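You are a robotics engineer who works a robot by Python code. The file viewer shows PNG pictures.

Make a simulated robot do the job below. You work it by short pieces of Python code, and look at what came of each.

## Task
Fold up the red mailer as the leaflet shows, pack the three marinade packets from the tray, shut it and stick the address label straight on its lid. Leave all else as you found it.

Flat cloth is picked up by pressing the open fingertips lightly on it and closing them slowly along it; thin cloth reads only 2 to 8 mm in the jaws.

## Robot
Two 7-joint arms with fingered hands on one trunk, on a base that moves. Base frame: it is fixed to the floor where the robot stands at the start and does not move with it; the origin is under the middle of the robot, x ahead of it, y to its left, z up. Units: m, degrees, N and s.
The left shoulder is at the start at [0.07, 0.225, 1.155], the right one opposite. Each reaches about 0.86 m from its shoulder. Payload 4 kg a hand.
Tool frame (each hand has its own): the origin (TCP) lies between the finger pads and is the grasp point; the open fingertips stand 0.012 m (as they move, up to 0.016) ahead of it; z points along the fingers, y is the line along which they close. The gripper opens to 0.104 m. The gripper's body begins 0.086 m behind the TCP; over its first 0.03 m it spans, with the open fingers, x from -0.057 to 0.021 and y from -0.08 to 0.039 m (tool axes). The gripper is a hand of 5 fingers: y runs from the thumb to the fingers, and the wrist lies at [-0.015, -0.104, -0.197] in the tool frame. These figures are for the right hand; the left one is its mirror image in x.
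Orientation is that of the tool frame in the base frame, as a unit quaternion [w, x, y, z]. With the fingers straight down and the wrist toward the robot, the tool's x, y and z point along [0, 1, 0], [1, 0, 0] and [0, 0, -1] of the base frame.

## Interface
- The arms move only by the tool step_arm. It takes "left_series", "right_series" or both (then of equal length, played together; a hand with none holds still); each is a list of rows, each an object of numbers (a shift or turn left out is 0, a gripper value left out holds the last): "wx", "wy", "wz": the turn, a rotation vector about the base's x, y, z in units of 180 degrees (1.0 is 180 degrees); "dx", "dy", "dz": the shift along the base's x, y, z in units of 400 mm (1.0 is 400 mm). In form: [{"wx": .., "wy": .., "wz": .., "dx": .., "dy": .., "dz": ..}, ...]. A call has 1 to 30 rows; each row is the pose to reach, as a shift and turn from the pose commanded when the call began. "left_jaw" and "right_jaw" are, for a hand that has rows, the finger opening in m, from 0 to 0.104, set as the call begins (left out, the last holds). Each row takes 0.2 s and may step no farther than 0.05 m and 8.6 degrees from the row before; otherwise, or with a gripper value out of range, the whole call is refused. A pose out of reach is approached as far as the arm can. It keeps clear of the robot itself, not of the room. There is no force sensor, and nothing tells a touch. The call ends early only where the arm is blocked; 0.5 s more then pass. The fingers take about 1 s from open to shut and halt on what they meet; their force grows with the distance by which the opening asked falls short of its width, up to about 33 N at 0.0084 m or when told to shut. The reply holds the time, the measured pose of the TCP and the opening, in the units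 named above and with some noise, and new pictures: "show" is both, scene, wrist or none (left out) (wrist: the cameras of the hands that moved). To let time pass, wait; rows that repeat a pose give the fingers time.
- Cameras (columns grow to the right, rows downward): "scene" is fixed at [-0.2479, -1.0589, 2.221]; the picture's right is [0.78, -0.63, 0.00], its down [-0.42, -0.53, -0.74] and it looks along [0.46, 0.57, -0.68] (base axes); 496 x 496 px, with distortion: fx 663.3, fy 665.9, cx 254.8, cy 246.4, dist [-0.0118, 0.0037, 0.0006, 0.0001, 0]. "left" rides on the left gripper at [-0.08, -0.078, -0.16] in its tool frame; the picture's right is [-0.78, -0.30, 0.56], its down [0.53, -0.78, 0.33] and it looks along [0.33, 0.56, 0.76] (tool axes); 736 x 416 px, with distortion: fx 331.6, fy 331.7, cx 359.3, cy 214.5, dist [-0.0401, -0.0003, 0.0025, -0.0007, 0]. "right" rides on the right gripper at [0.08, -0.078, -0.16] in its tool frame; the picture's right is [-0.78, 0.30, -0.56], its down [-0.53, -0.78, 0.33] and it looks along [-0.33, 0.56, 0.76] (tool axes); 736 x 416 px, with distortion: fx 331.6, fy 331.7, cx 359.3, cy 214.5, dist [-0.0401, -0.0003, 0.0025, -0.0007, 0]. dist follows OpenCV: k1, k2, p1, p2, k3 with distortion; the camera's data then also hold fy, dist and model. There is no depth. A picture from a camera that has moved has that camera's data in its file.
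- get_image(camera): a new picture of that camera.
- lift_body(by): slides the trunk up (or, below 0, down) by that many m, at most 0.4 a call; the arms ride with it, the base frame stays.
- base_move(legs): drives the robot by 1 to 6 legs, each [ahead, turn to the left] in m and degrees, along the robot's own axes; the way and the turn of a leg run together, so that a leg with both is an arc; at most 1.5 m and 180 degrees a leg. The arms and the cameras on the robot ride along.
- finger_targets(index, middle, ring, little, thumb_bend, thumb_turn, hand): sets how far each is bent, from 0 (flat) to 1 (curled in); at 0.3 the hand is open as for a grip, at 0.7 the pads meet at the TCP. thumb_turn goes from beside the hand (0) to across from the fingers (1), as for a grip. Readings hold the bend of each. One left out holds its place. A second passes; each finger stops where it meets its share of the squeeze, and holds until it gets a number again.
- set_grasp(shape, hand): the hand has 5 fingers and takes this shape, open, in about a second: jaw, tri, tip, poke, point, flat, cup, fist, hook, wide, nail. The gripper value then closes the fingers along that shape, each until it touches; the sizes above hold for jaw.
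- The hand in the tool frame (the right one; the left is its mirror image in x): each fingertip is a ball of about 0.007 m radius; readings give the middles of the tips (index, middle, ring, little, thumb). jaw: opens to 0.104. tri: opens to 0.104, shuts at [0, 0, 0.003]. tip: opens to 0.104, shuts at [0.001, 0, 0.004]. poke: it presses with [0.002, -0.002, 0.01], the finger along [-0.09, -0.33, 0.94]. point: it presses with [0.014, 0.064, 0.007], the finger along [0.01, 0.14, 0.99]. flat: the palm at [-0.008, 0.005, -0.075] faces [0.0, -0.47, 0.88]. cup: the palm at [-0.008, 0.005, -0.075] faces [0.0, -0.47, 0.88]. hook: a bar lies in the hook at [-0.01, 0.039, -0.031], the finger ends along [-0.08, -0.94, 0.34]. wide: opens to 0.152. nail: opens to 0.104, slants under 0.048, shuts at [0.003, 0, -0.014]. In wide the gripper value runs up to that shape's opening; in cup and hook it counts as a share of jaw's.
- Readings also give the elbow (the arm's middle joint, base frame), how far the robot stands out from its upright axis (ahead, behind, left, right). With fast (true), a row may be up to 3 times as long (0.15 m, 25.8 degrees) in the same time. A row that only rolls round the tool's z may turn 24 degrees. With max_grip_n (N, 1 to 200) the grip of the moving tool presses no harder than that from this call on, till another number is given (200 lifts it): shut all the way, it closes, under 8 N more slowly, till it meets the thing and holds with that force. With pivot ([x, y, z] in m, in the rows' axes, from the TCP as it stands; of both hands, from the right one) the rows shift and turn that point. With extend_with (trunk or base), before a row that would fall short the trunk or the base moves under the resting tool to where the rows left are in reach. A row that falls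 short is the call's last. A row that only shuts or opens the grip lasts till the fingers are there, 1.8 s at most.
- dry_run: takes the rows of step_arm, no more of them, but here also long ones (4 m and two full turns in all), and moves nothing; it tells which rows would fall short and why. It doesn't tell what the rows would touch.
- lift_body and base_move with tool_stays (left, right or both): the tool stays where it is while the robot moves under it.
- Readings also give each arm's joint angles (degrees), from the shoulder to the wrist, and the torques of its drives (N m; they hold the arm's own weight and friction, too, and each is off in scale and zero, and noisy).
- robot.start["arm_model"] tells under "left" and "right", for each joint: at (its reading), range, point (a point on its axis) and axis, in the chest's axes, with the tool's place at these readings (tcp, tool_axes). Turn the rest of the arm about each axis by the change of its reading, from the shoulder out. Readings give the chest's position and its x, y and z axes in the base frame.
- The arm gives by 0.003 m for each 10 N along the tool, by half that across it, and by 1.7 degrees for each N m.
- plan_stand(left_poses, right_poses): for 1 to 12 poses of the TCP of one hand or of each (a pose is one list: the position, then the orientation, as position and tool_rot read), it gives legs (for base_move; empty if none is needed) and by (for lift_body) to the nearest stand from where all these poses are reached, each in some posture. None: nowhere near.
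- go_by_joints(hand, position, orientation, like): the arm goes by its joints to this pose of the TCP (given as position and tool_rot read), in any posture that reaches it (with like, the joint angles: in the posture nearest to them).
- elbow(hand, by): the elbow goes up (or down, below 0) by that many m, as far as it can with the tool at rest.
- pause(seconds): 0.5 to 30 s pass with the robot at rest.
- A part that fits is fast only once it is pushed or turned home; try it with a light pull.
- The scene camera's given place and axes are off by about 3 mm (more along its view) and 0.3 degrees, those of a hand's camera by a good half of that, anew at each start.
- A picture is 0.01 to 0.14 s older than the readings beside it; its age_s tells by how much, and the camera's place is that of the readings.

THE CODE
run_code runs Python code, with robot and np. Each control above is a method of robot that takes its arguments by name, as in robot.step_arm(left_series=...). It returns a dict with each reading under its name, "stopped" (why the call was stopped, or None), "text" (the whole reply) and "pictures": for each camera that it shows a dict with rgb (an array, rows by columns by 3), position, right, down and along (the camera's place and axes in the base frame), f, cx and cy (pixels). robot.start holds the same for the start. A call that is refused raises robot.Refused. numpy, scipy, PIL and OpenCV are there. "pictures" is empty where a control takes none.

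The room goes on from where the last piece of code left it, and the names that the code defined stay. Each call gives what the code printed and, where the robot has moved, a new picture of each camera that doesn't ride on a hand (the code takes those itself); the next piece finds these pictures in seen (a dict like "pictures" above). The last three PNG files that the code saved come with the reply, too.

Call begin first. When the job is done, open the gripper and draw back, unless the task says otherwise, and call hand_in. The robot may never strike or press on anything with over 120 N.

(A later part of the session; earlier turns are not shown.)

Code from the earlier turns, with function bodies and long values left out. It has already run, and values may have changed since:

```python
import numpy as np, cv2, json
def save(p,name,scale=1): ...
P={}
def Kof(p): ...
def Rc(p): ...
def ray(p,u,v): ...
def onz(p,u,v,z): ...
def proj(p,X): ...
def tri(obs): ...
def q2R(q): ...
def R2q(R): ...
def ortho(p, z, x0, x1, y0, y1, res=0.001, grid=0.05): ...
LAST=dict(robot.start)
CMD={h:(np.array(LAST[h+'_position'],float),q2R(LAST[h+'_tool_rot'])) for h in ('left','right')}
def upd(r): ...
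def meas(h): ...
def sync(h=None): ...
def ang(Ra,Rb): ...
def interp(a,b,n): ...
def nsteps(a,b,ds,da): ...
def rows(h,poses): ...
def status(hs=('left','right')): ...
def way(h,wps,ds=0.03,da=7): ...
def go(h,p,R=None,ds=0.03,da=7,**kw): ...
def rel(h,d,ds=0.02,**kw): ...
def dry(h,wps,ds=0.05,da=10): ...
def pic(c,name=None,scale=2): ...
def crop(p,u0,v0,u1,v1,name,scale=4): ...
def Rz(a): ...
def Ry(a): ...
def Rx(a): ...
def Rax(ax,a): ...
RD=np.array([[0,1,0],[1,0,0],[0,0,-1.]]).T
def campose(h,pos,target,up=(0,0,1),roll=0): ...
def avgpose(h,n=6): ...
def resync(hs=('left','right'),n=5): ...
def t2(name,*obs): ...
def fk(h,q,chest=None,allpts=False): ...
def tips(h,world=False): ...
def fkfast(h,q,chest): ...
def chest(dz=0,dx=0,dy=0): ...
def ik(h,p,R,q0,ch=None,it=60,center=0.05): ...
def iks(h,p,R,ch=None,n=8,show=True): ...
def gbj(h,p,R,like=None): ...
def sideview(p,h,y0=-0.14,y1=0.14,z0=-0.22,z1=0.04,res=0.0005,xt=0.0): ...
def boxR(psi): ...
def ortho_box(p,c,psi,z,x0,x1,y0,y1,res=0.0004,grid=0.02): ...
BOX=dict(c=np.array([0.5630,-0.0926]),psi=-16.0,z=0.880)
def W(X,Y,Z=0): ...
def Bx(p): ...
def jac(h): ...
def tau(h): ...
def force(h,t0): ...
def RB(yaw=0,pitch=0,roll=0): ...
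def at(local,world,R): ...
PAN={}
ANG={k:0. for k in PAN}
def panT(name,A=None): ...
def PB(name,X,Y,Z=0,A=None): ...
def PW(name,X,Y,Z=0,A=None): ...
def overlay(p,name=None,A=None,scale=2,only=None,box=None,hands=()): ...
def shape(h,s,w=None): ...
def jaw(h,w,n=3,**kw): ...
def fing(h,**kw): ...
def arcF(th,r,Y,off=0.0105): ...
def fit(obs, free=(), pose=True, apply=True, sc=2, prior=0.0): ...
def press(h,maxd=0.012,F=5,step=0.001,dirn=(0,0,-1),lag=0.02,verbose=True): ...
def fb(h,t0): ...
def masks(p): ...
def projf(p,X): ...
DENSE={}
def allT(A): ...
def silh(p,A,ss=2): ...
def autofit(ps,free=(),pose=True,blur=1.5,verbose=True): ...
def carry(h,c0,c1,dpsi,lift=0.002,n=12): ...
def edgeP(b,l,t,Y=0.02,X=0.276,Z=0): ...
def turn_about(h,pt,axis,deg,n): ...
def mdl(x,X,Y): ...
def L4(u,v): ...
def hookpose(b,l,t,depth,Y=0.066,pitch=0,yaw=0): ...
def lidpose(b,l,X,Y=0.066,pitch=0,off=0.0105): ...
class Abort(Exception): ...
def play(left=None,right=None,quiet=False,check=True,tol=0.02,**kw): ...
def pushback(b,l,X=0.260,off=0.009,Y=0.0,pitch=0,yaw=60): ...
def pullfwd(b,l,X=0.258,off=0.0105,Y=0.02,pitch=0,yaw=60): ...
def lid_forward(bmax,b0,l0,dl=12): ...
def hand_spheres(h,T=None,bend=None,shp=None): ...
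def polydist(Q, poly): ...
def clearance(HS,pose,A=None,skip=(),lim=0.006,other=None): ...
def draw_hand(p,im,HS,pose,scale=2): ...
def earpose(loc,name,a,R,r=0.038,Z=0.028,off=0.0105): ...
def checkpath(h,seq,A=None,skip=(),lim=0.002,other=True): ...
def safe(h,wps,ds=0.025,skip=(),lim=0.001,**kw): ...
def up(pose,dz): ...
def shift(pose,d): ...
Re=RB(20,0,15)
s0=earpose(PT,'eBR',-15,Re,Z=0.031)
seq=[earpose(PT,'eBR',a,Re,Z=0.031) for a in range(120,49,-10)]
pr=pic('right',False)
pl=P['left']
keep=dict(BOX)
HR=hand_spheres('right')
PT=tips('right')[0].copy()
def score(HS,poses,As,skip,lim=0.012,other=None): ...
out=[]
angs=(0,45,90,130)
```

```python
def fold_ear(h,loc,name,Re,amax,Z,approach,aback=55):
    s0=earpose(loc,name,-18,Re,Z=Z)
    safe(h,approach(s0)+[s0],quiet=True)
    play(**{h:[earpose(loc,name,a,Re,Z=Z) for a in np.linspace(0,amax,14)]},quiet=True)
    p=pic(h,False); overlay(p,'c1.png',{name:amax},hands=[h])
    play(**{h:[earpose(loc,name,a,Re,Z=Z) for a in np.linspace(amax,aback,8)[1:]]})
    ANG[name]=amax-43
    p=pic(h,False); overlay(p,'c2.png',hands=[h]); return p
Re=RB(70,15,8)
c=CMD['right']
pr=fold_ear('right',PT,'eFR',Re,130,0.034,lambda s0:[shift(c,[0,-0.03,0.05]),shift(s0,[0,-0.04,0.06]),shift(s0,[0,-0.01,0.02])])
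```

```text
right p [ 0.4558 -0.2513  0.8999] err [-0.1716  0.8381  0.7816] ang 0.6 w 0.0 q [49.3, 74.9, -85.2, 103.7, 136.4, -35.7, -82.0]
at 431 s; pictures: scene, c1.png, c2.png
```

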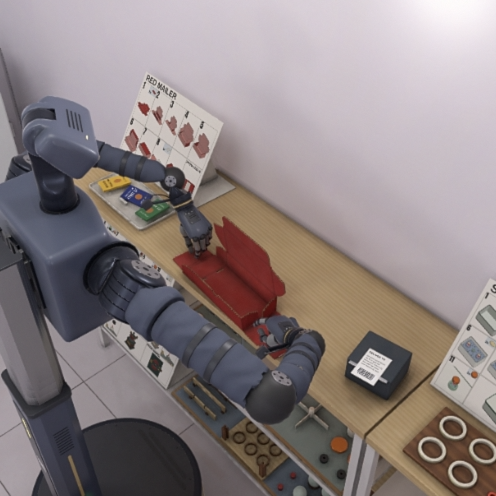

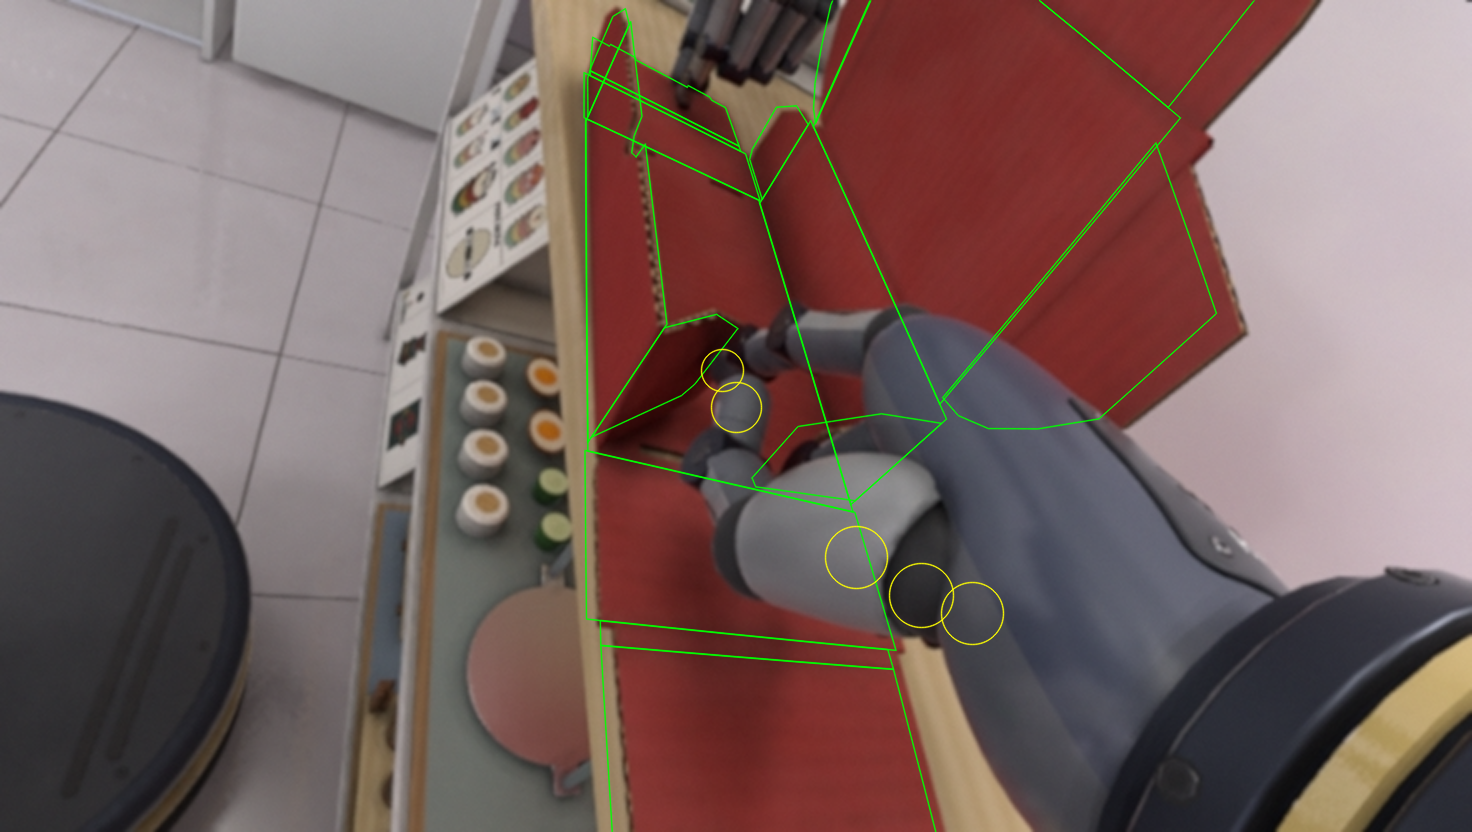

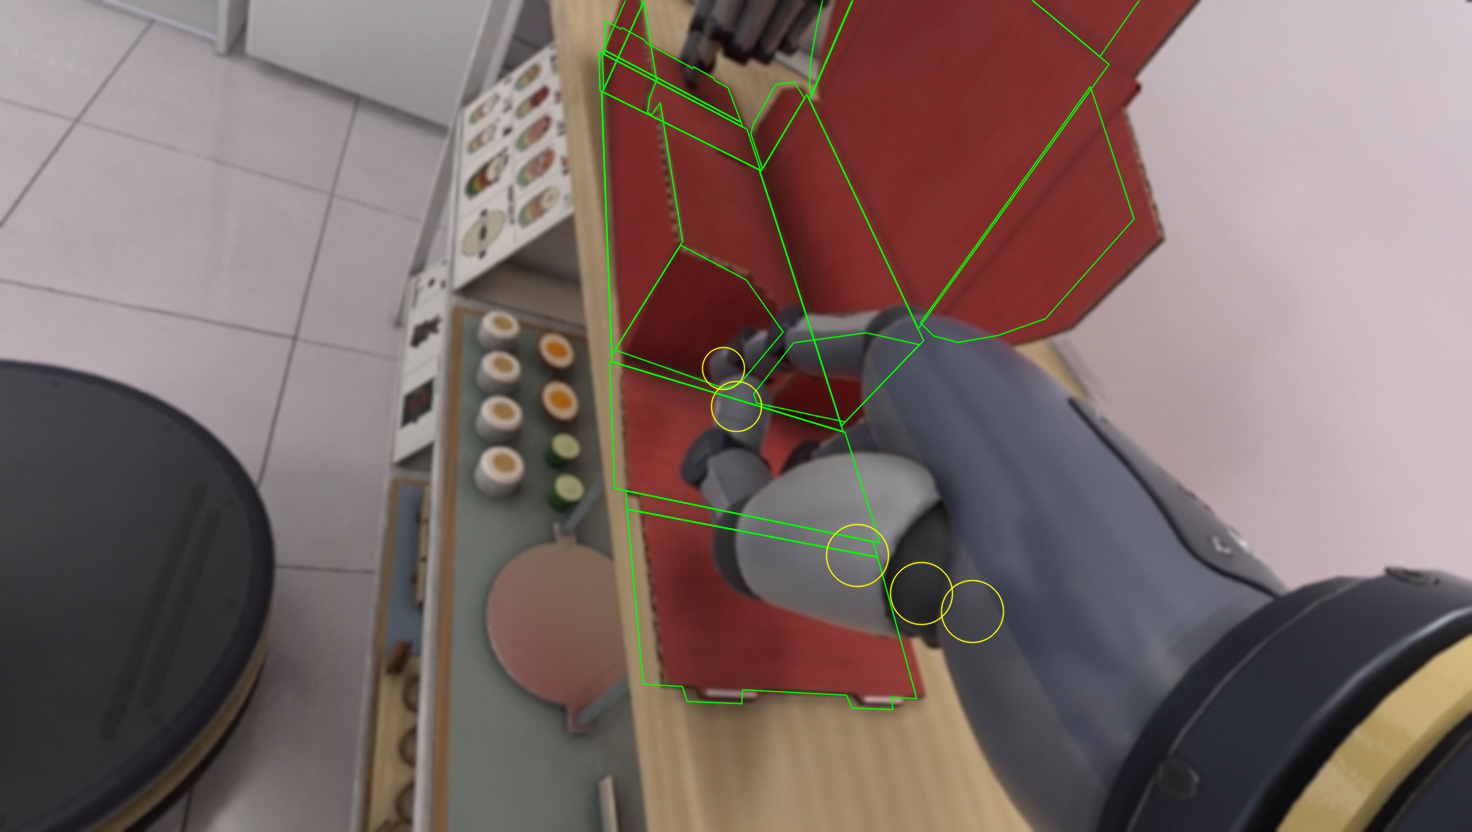

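```python
ANG.update(B=91,lid=8); autofit(pr,['B','lid'])
c=CMD['right']
safe('right',[shift(c,[0,-0.03,0.05]),(W(0.0,-0.225,0.07),RB(90))],quiet=True)
shape('right','tip',0.012)
safe('right',[(W(0.0,-0.203,0.05),RB(90)),(W(0.0,-0.203,0.022),RB(90))],quiet=True)
press('right',0.028,F=16,step=0.002)
rel('left',[0,0,0.025],ds=0.006,quiet=True); rel('left',[0,0.03,0.06],quiet=True)
shape('left','point'); PTL=tips('left')[0].copy(); print(PTL)
pl=pic('left',False); pr=pic('right',False); autofit([pl,pr],['B','lid']); overlay(pl,'c1.png'); overlay(pr,'c2.png')
```

```text
c [ 0.5034 -0.0507] psi -0.3 {'B': 87.9, 'lid': 10.7} rms 0.047
press right [(0.3, -0.7), (-0.3, 0.5), (0.8, 1.4), (1.8, 2.5), (5.7, 3.8), (7.5, 5.8), (15.0, 7.1), (17.1, 9.2)] tipsZ [0.0087 0.0591 0.0694 0.0749 0.0095]
[-0.0138  0.0638 -0.001 ]
c [ 0.5033 -0.0524] psi -0.3 {'B': 90.9, 'lid': 7.3} rms 0.054
at 448 s; pictures: scene, c1.png, c2.png
```

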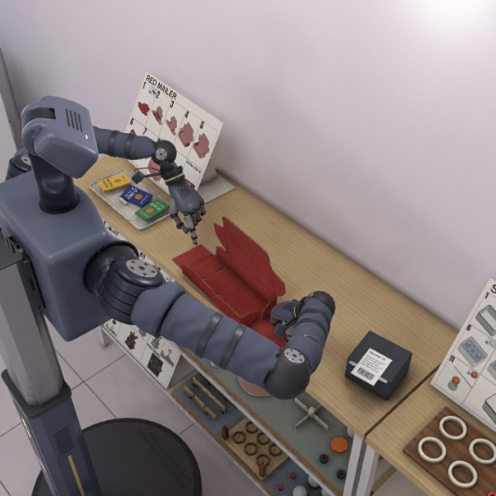

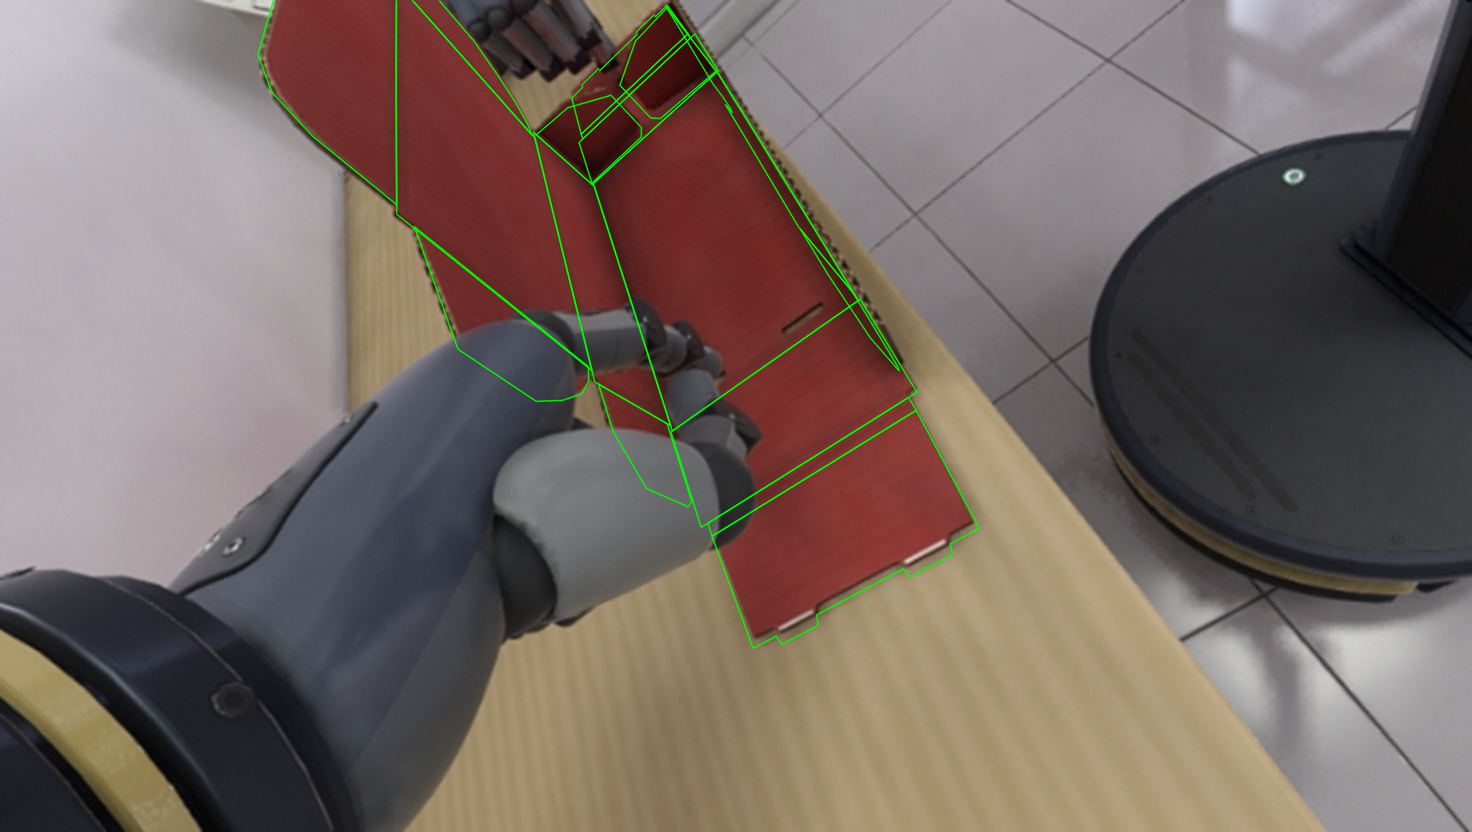

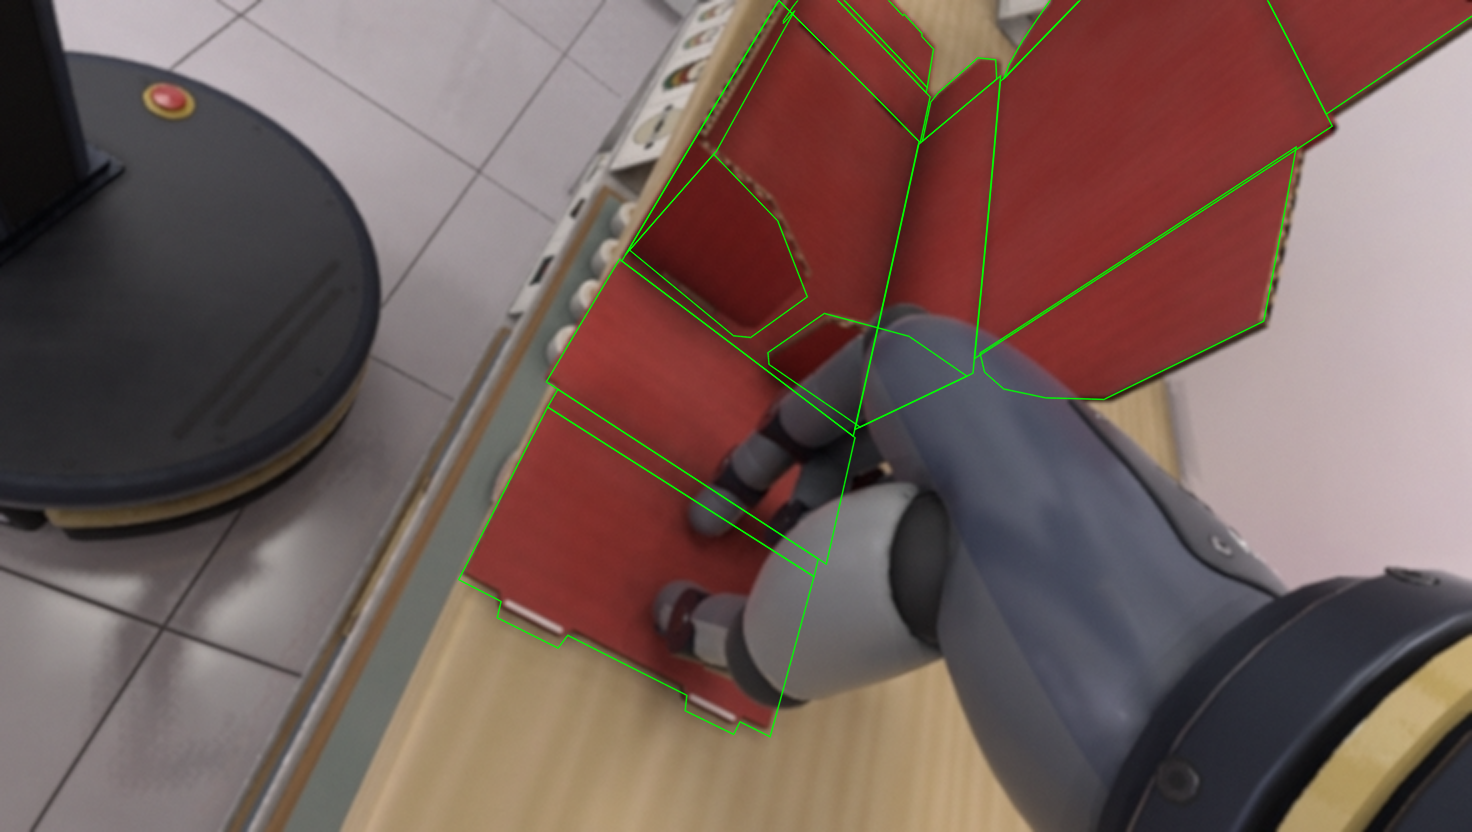

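```python
for s,n in ((1,'L'),(-1,'R')):
    PAN['I'+n]=('T'+n,(0,s*.177),(0,s),[(x,s*y) for x,y in [(-.054,.177),(.054,.177),(.052,.231),(.04,.231),(.039,.2345),(.021,.2345),(.02,.231),(-.02,.231),(-.021,.2345),(-.039,.2345),(-.04,.231),(-.052,.231)]])
    PAN['T'+n]=('S'+n,(0,s*.170),(0,s),[(x,s*y) for x,y in [(-.054,.170),(.054,.170),(.054,.177),(-.054,.177)]])
    PAN['S'+n]=('base',(0,s*.113),(0,s),[(x,s*y) for x,y in [(-.058,.113),(.058,.113),(.058,.170),(-.058,.170)]])
def redense():
    for k,v in PAN.items():
        q=np.array(v[3]+[v[3][0]]); out=[]
        for a,b in zip(q[:-1],q[1:]):
            n=max(1,int(np.linalg.norm(b-a)/0.03)); out+=[a+(b-a)*i/n for i in range(n)]
        DENSE[k]=np.c_[np.array(out),np.zeros(len(out))]
redense()
ANG['F']=87; BOX['c']=np.array([0.503,-0.0535])
pl=fold_ear('left',PTL,'eBL',RB(-20,0,-15),130,0.031,lambda s0:[shift(s0,[0,0.04,0.08]),shift(s0,[0,0.02,0.01])])
import shutil; shutil.copy('c2.png','c3.png')
c=CMD['left']
pl=fold_ear('left',PTL,'eFL',RB(-70,15,-8),130,0.034,lambda s0:[shift(c,[0,0.03,0.05]),shift(s0,[0,0.04,0.06]),shift(s0,[0,0.01,0.02])])
```

```text
left p [0.4765 0.1189 0.9094] err [-3.2736 -2.2116  0.8155] ang 0.3 w 0.0962 q [46.8, 57.0, -81.4, 124.0, 29.9, -47.0, 65.0]
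left p [0.4624 0.1473 0.8991] err [ 0.2668 -1.6192  0.657 ] ang 0.3 w 0.0962 q [53.7, 63.3, -89.6, 109.0, 116.5, -26.6, -58.2]
at 467 s; pictures: scene, c3.png, c1.png, c2.png
```

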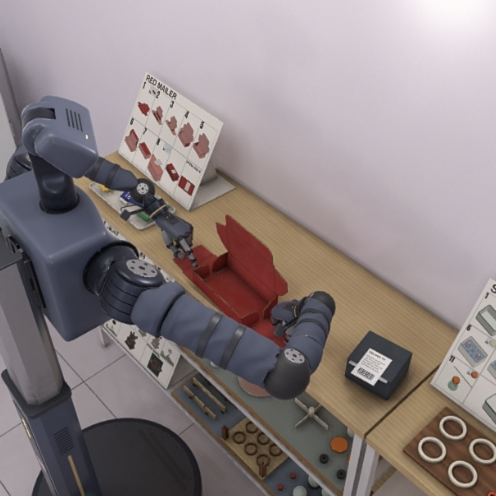

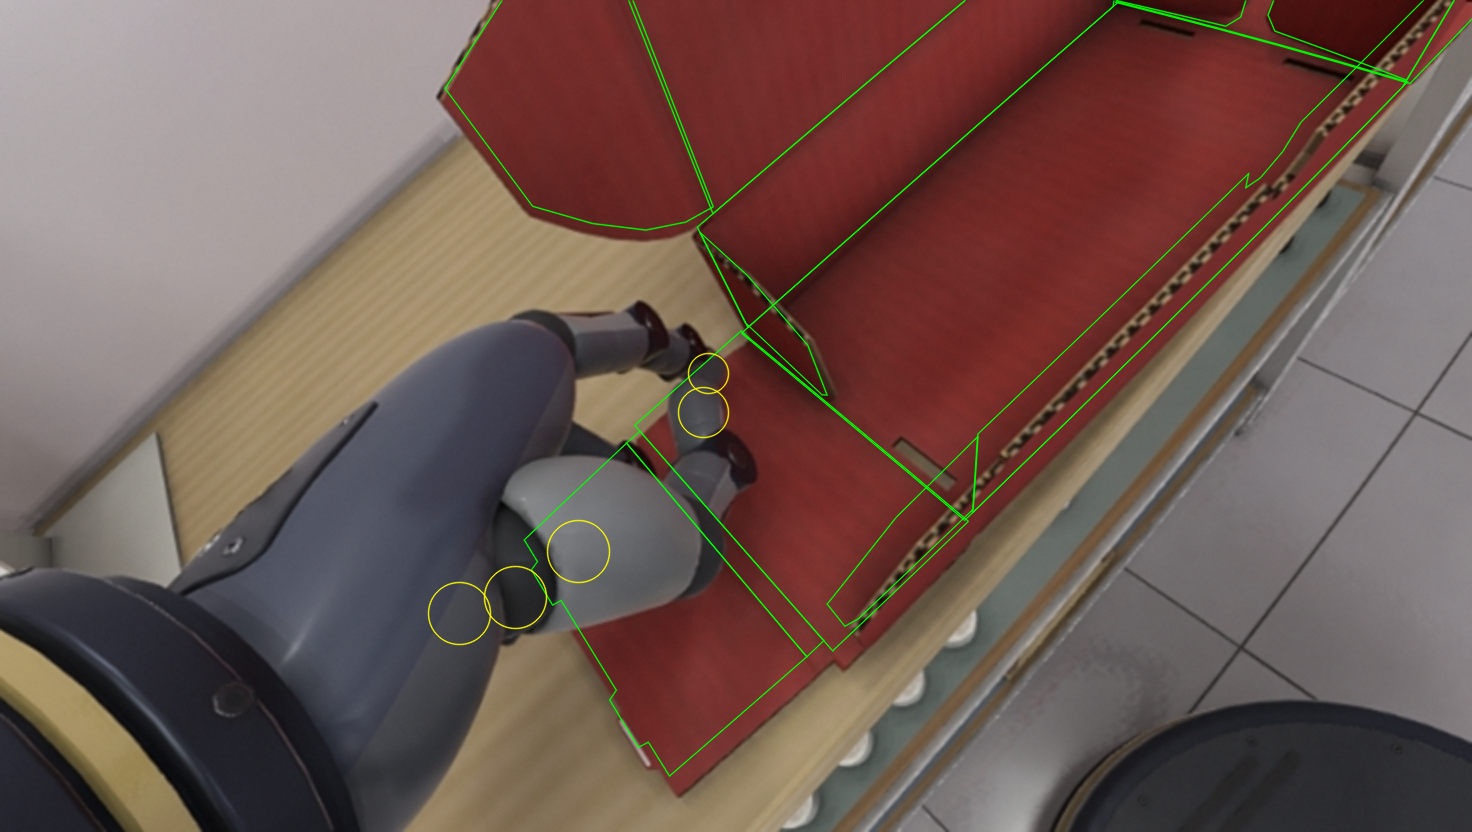

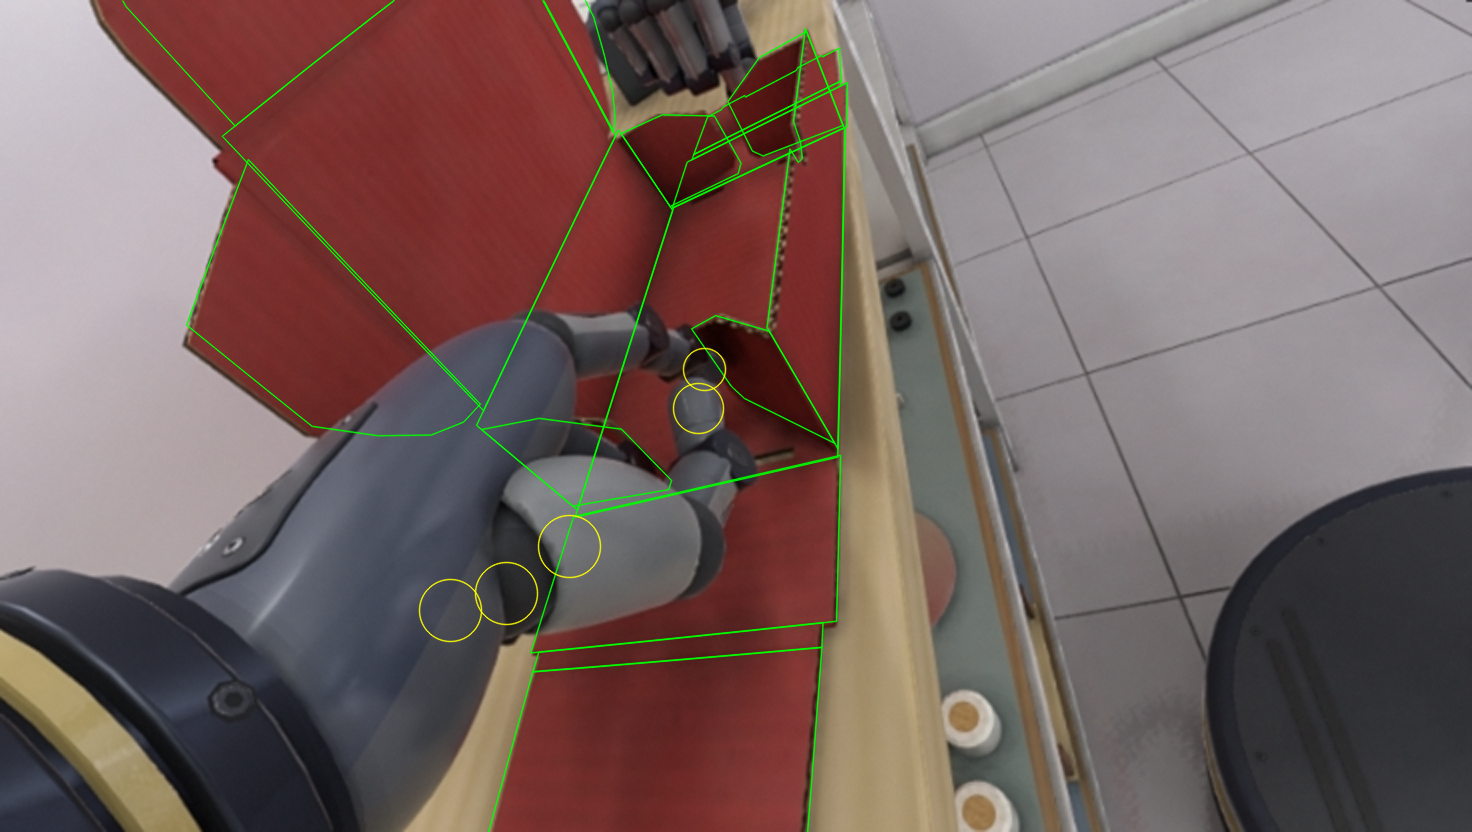

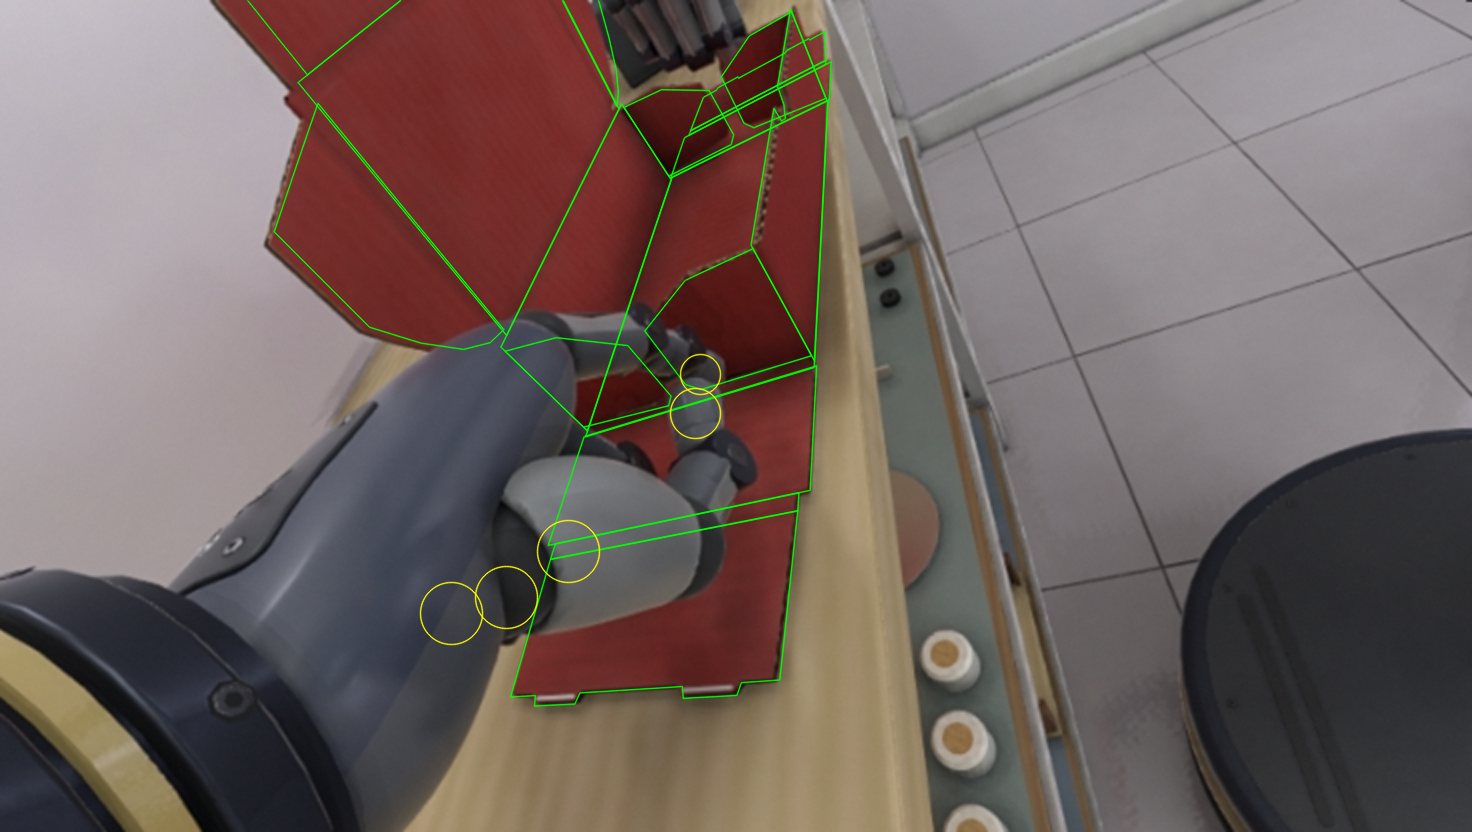

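```python
autofit([pl,pic('right',False)],['B','lid'])
def tipT(w,h='right'):
    T=np.array([[0.001,w/2+0.0072,0.003],[-0.009,-0.004,-0.047],[-0.025,-0.007,-0.055],[-0.0365,-0.008,-0.062],[0.0,-w/2-0.008,0.003]])
    if h=='left': T[:,0]*=-1
    return T
HS0=hand_spheres('right',tipT(0.0),[0.7,.93,.95,.96,.7,1.0]); HS1=hand_spheres('right',tipT(0.03),[0.6,.93,.95,.96,.6,1.0])
g=PW('eBR',0.057+0.030,-0.110-0.036,-0.001); print(Bx(g))
out=[]
for yaw in (60,70,80,90):
    for lean in (0,15,25,35,45):
        R=Rz(BOX['psi'])@Ry(-lean)@Rz(yaw)@RD
        m,who=score(HS1,[(g,R)],[{}],[('index_d','eBR'),('thumb_d','eBR'),('index_m','eBR'),('thumb_m','eBR')])
        s=ik('right',g,R,LAST['right_joint angles']); out.append((m,yaw,lean,who,np.round(s[0]),round(s[4])))
for o in sorted(out,key=lambda t:-t[0])[:12]: print(o)
```

```text
c [ 0.5032 -0.0541] psi -0.4 {'B': 88.1, 'lid': 7.1} rms 0.042
[ 0.0221 -0.1129  0.0312]
(12.0, 70, 45, None, array([  7.,  58., -45., 121.,   6., -19.,  -7.]), 23)
(12.0, 80, 45, None, array([ 19.,  62., -58., 121.,  16., -20., -16.]), 23)
(12.0, 90, 35, None, array([ 41.,  63., -74., 118.,  51., -27., -41.]), 26)
(12.0, 90, 45, None, array([ 31.,  64., -68., 120.,  28., -22., -31.]), 24)
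(11.8, 60, 45, ('thumb_d', 'SR'), array([ -4.,  51., -34., 121.,   1., -18.,  -2.]), 23)
(11.3, 80, 35, ('little_p', 'lid'), array([ 35.,  64., -70., 120.,  36., -24., -22.]), 24)
(8.7, 70, 35, ('little_p', 'lid'), array([ 25.,  62., -61., 121.,  21., -24.,  -5.]), 23)
(7.4, 60, 35, ('little_p', 'wingR'), array([ 14.,  59., -51., 122.,   9., -25.,   9.]), 22)
(5.7, 90, 25, ('little_p', 'lid'), array([ 46.,  61., -74., 114.,  70., -35., -50.]), 30)
(1.7, 80, 25, ('little_p', 'lid'), array([ 44.,  62., -74., 117.,  58., -29., -32.]), 27)
(-1.1, 70, 25, ('little_p', 'lid'), array([ 39.,  63., -71., 119.,  42., -27., -11.]), 25)
(-2.5, 60, 25, ('little_p', 'wingR'), array([ 31.,  62., -65., 121.,  26., -29.,   8.]), 23)
at 467 s; pictures: none, as the robot has not moved
```

```python
c=CMD['left']; safe('left',[shift(c,[0,0.03,0.08])],quiet=True)
rel('right',[0,0,0.025],ds=0.006,quiet=True)
Rg=Rz(BOX['psi'])@Ry(-38)@Rz(90)@RD
jaw('right',0.03)
safe('right',[(W(-0.01,-0.19,0.08),RB(90)),(g+Rz(BOX['psi'])@[-0.035,0,0.06],Rg),(g,Rg)],ds=0.02,skip=[('index_d','eBR'),('thumb_d','eBR')])
jaw('right',0.0,n=2,max_grip_n=25)
rel('right',[0,0,-0.004],quiet=True)
pr=pic('right',False); overlay(pr,'c1.png',hands=['right'])
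pl=pic('left',False); autofit([pl,pr],['B','lid']); overlay(pl,'c2.png',hands=['right'])
```

```text
right p [ 0.524  -0.1657  0.9125] err [-0.63    1.4115 -1.188 ] ang 0.6 w 0.03 q [47.5, 64.2, -84.3, 119.6, 35.6, -22.0, -26.3]
c [ 0.5035 -0.0545] psi -0.2 {'B': 88.9, 'lid': 9.0} rms 0.058
at 478 s; pictures: scene, c1.png, c2.png
```

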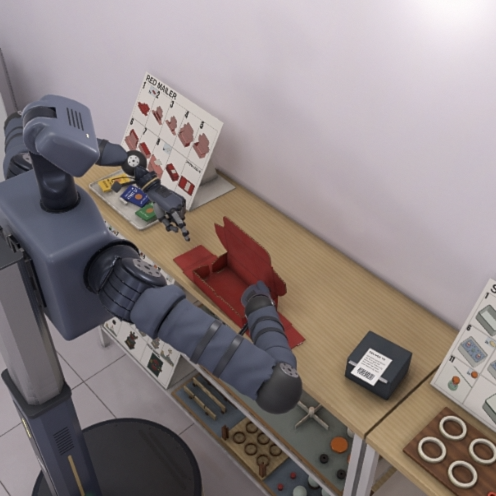

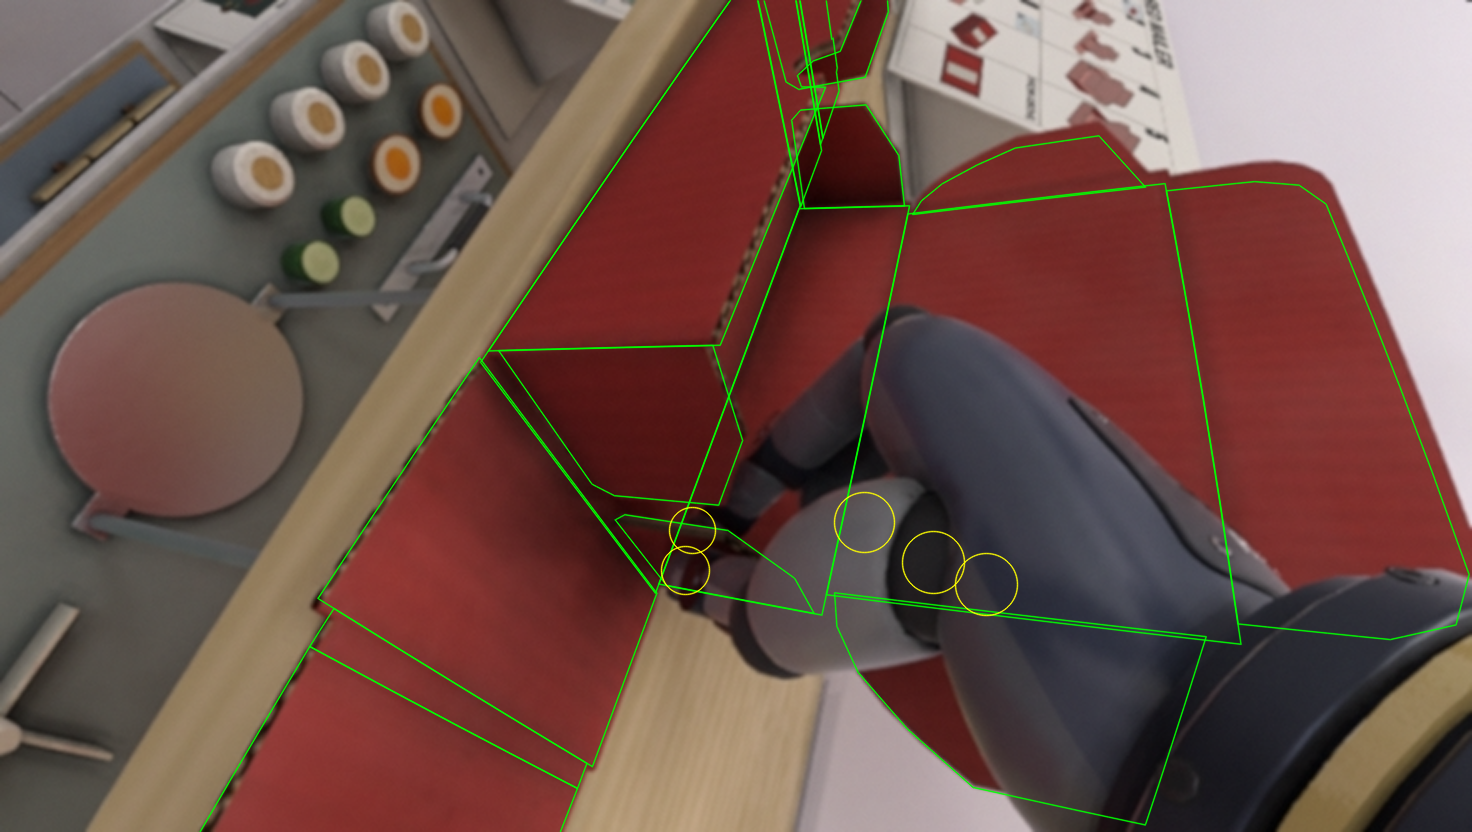

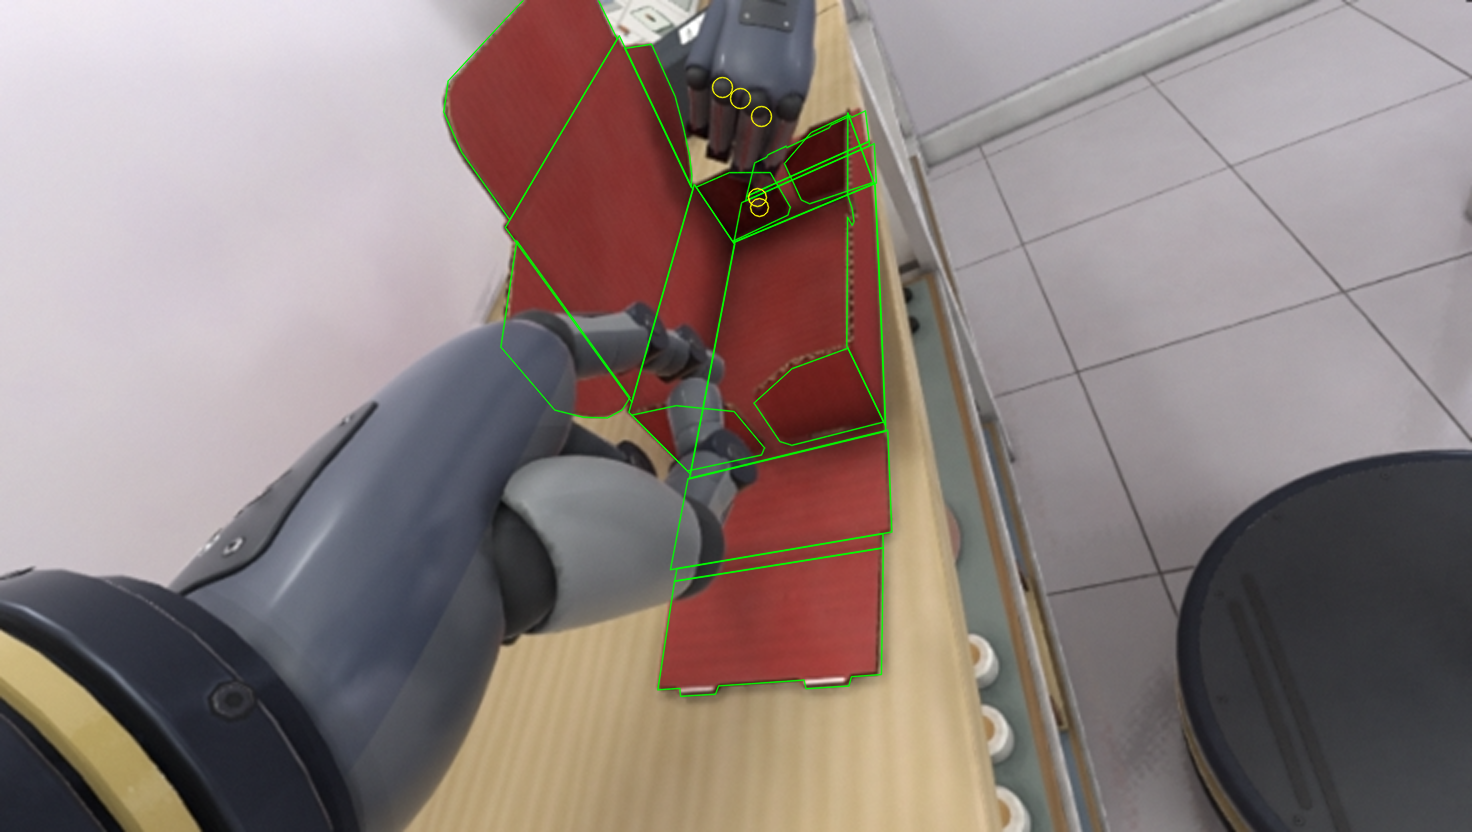

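```python
rel('right',[0,0,-0.003],quiet=True)
def pushbackL(b,l,X=0.258,off=0.009,Y=-0.04,pitch=0,yaw=-60):
    return at(PTL,PW('tuck',X,Y,off,{'B':b,'lid':l,'tuck':0}),RB(yaw,pitch))
st=pushbackL(90,9,off=0.025)
safe('left',[(W(-0.02,0.16,0.22),RB(-60)),shift(st,[-0.005,0,0.02]),st],quiet=True)
seq=[pushbackL(89,l,X=0.258-0.0002*(9-l)) for l in (9,2,-5,-12,-19,-26,-32,-37,-42)]
play(left=way('left',seq,0.012))
ANG.update(B=88,lid=-40); pr=pic('right',False); pl=pic('left',False); autofit([pl,pr],['B','lid']); overlay(pr,'c1.png',hands=['left'])
play(left=way('left',seq[::-1][1:]+[st],0.015))
ANG.update(B=89,lid=-15); pr=pic('right',False); pl=pic('left',False); autofit([pl,pr],['B','lid']); overlay(pr,'c2.png',hands=['left']); overlay(pl,'c3.png')
```

```text
left p [ 0.6249 -0.0344  1.0424] err [-1.0026 -1.7501 -0.2187] ang 0.6 w 0.0 q [82.8, 23.3, -89.1, 88.6, 79.6, -50.6, 6.2]
c [ 0.5087 -0.0536] psi -2.0 {'B': 88.2, 'lid': -40.3} rms 0.061
left p [ 0.4923 -0.0337  1.076 ] err [-1.1308 -1.3971 -0.8224] ang 0.4 w 0.0961 q [87.9, 30.2, -90.4, 118.7, 67.8, -57.5, 34.0]
c [ 0.51   -0.0526] psi -2.3 {'B': 95.8, 'lid': -21.3} rms 0.058
at 488 s; pictures: scene, c1.png, c2.png, c3.png
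```

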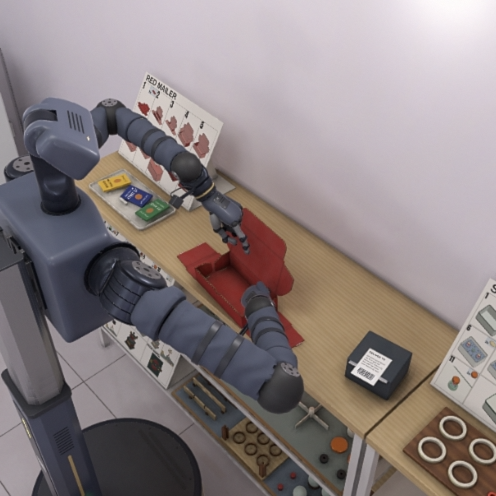

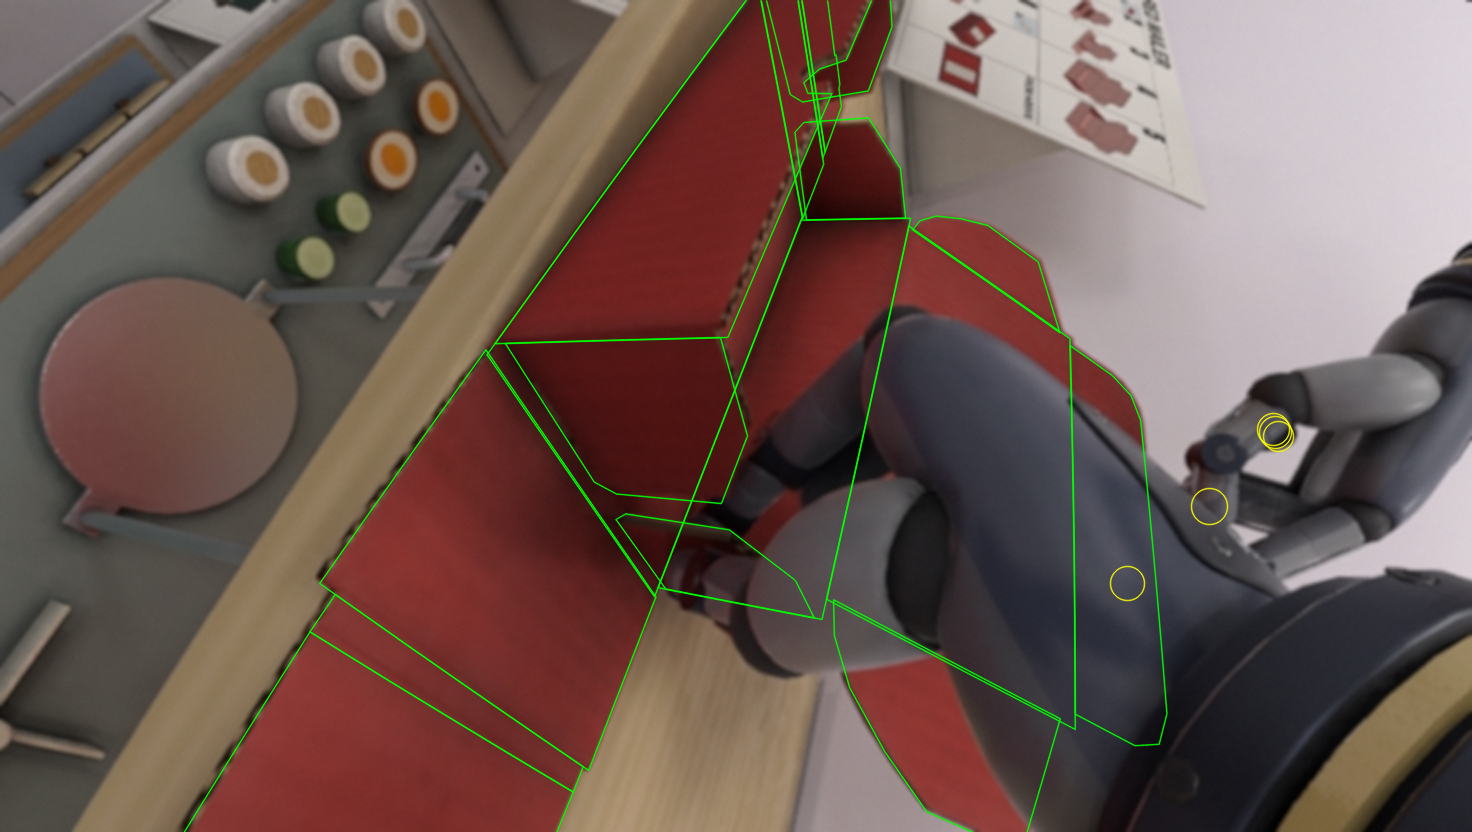

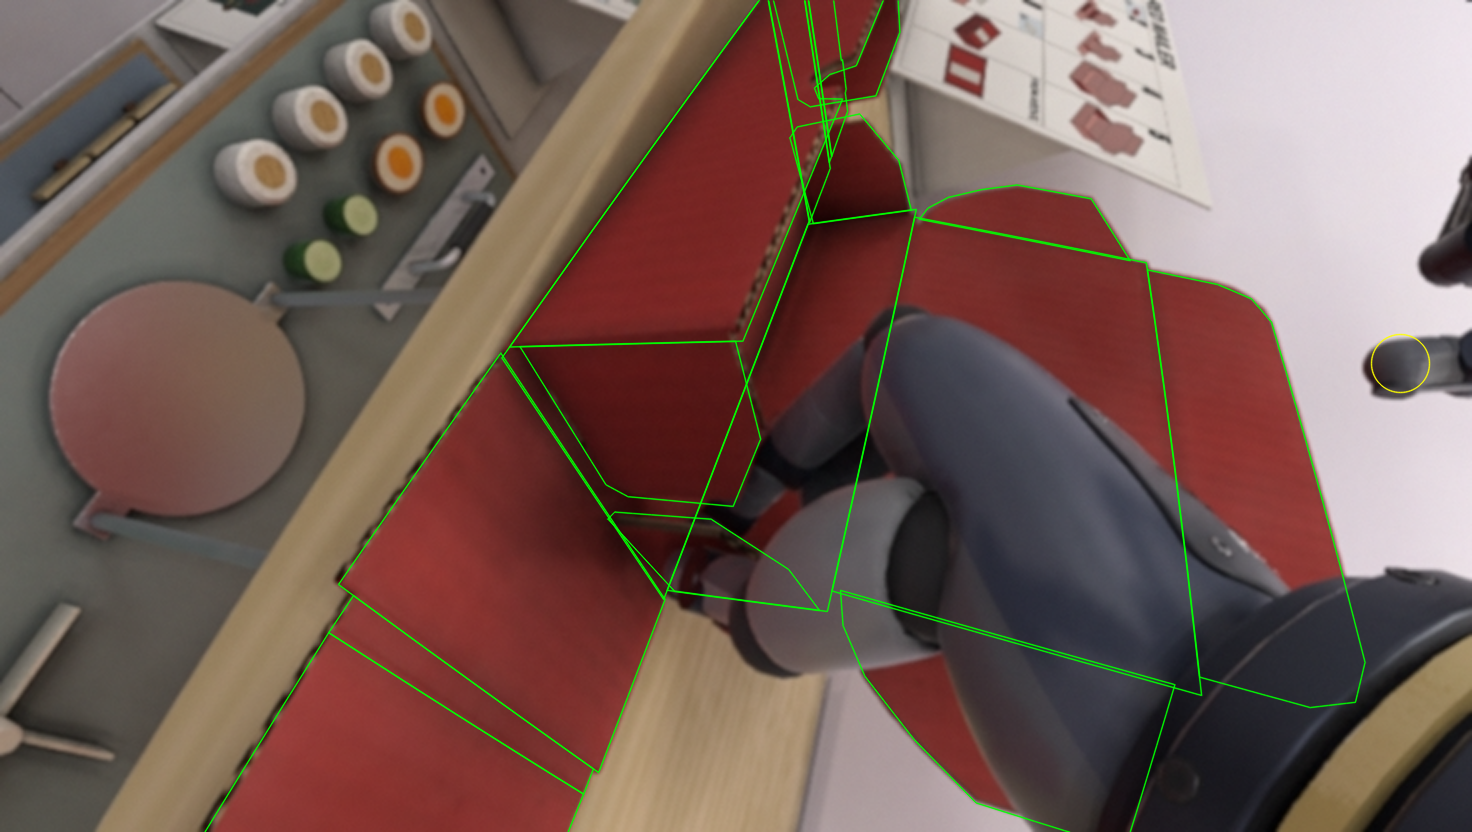

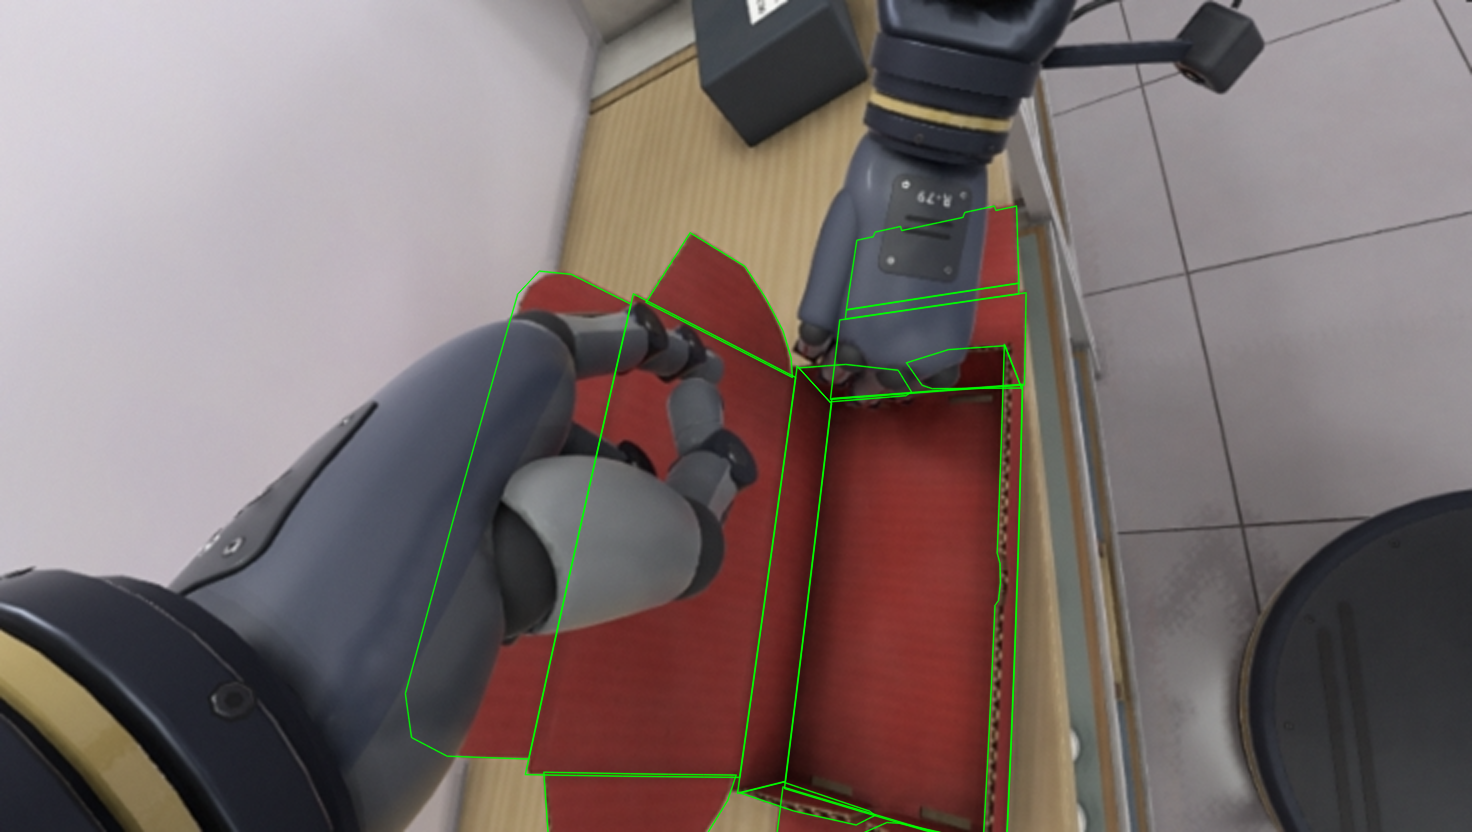

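```python
rel('right',[0,0,0.005],quiet=True)
jaw('right',0.03,max_grip_n=200)
c=CMD['right']
play(right=way('right',[shift(c,[-0.03,0,0.055]),(W(-0.02,-0.22,0.13),RB(70,10))],0.02),quiet=True)
safe('left',[(W(-0.02,0.15,0.2),RB(-60)),(W(-0.02,0.22,0.13),RB(-70,10))],quiet=True)
ANG.update(B=87,lid=-17); pr=pic('right',False); pl=pic('left',False); autofit([pl,pr],['B','lid']); overlay(pr,'c2.png'); overlay(pl,'c3.png')
```

```text
c [ 0.5115 -0.0535] psi -2.9 {'B': 92.2, 'lid': -20.3} rms 0.033
at 496 s; pictures: scene, c2.png, c3.png
```

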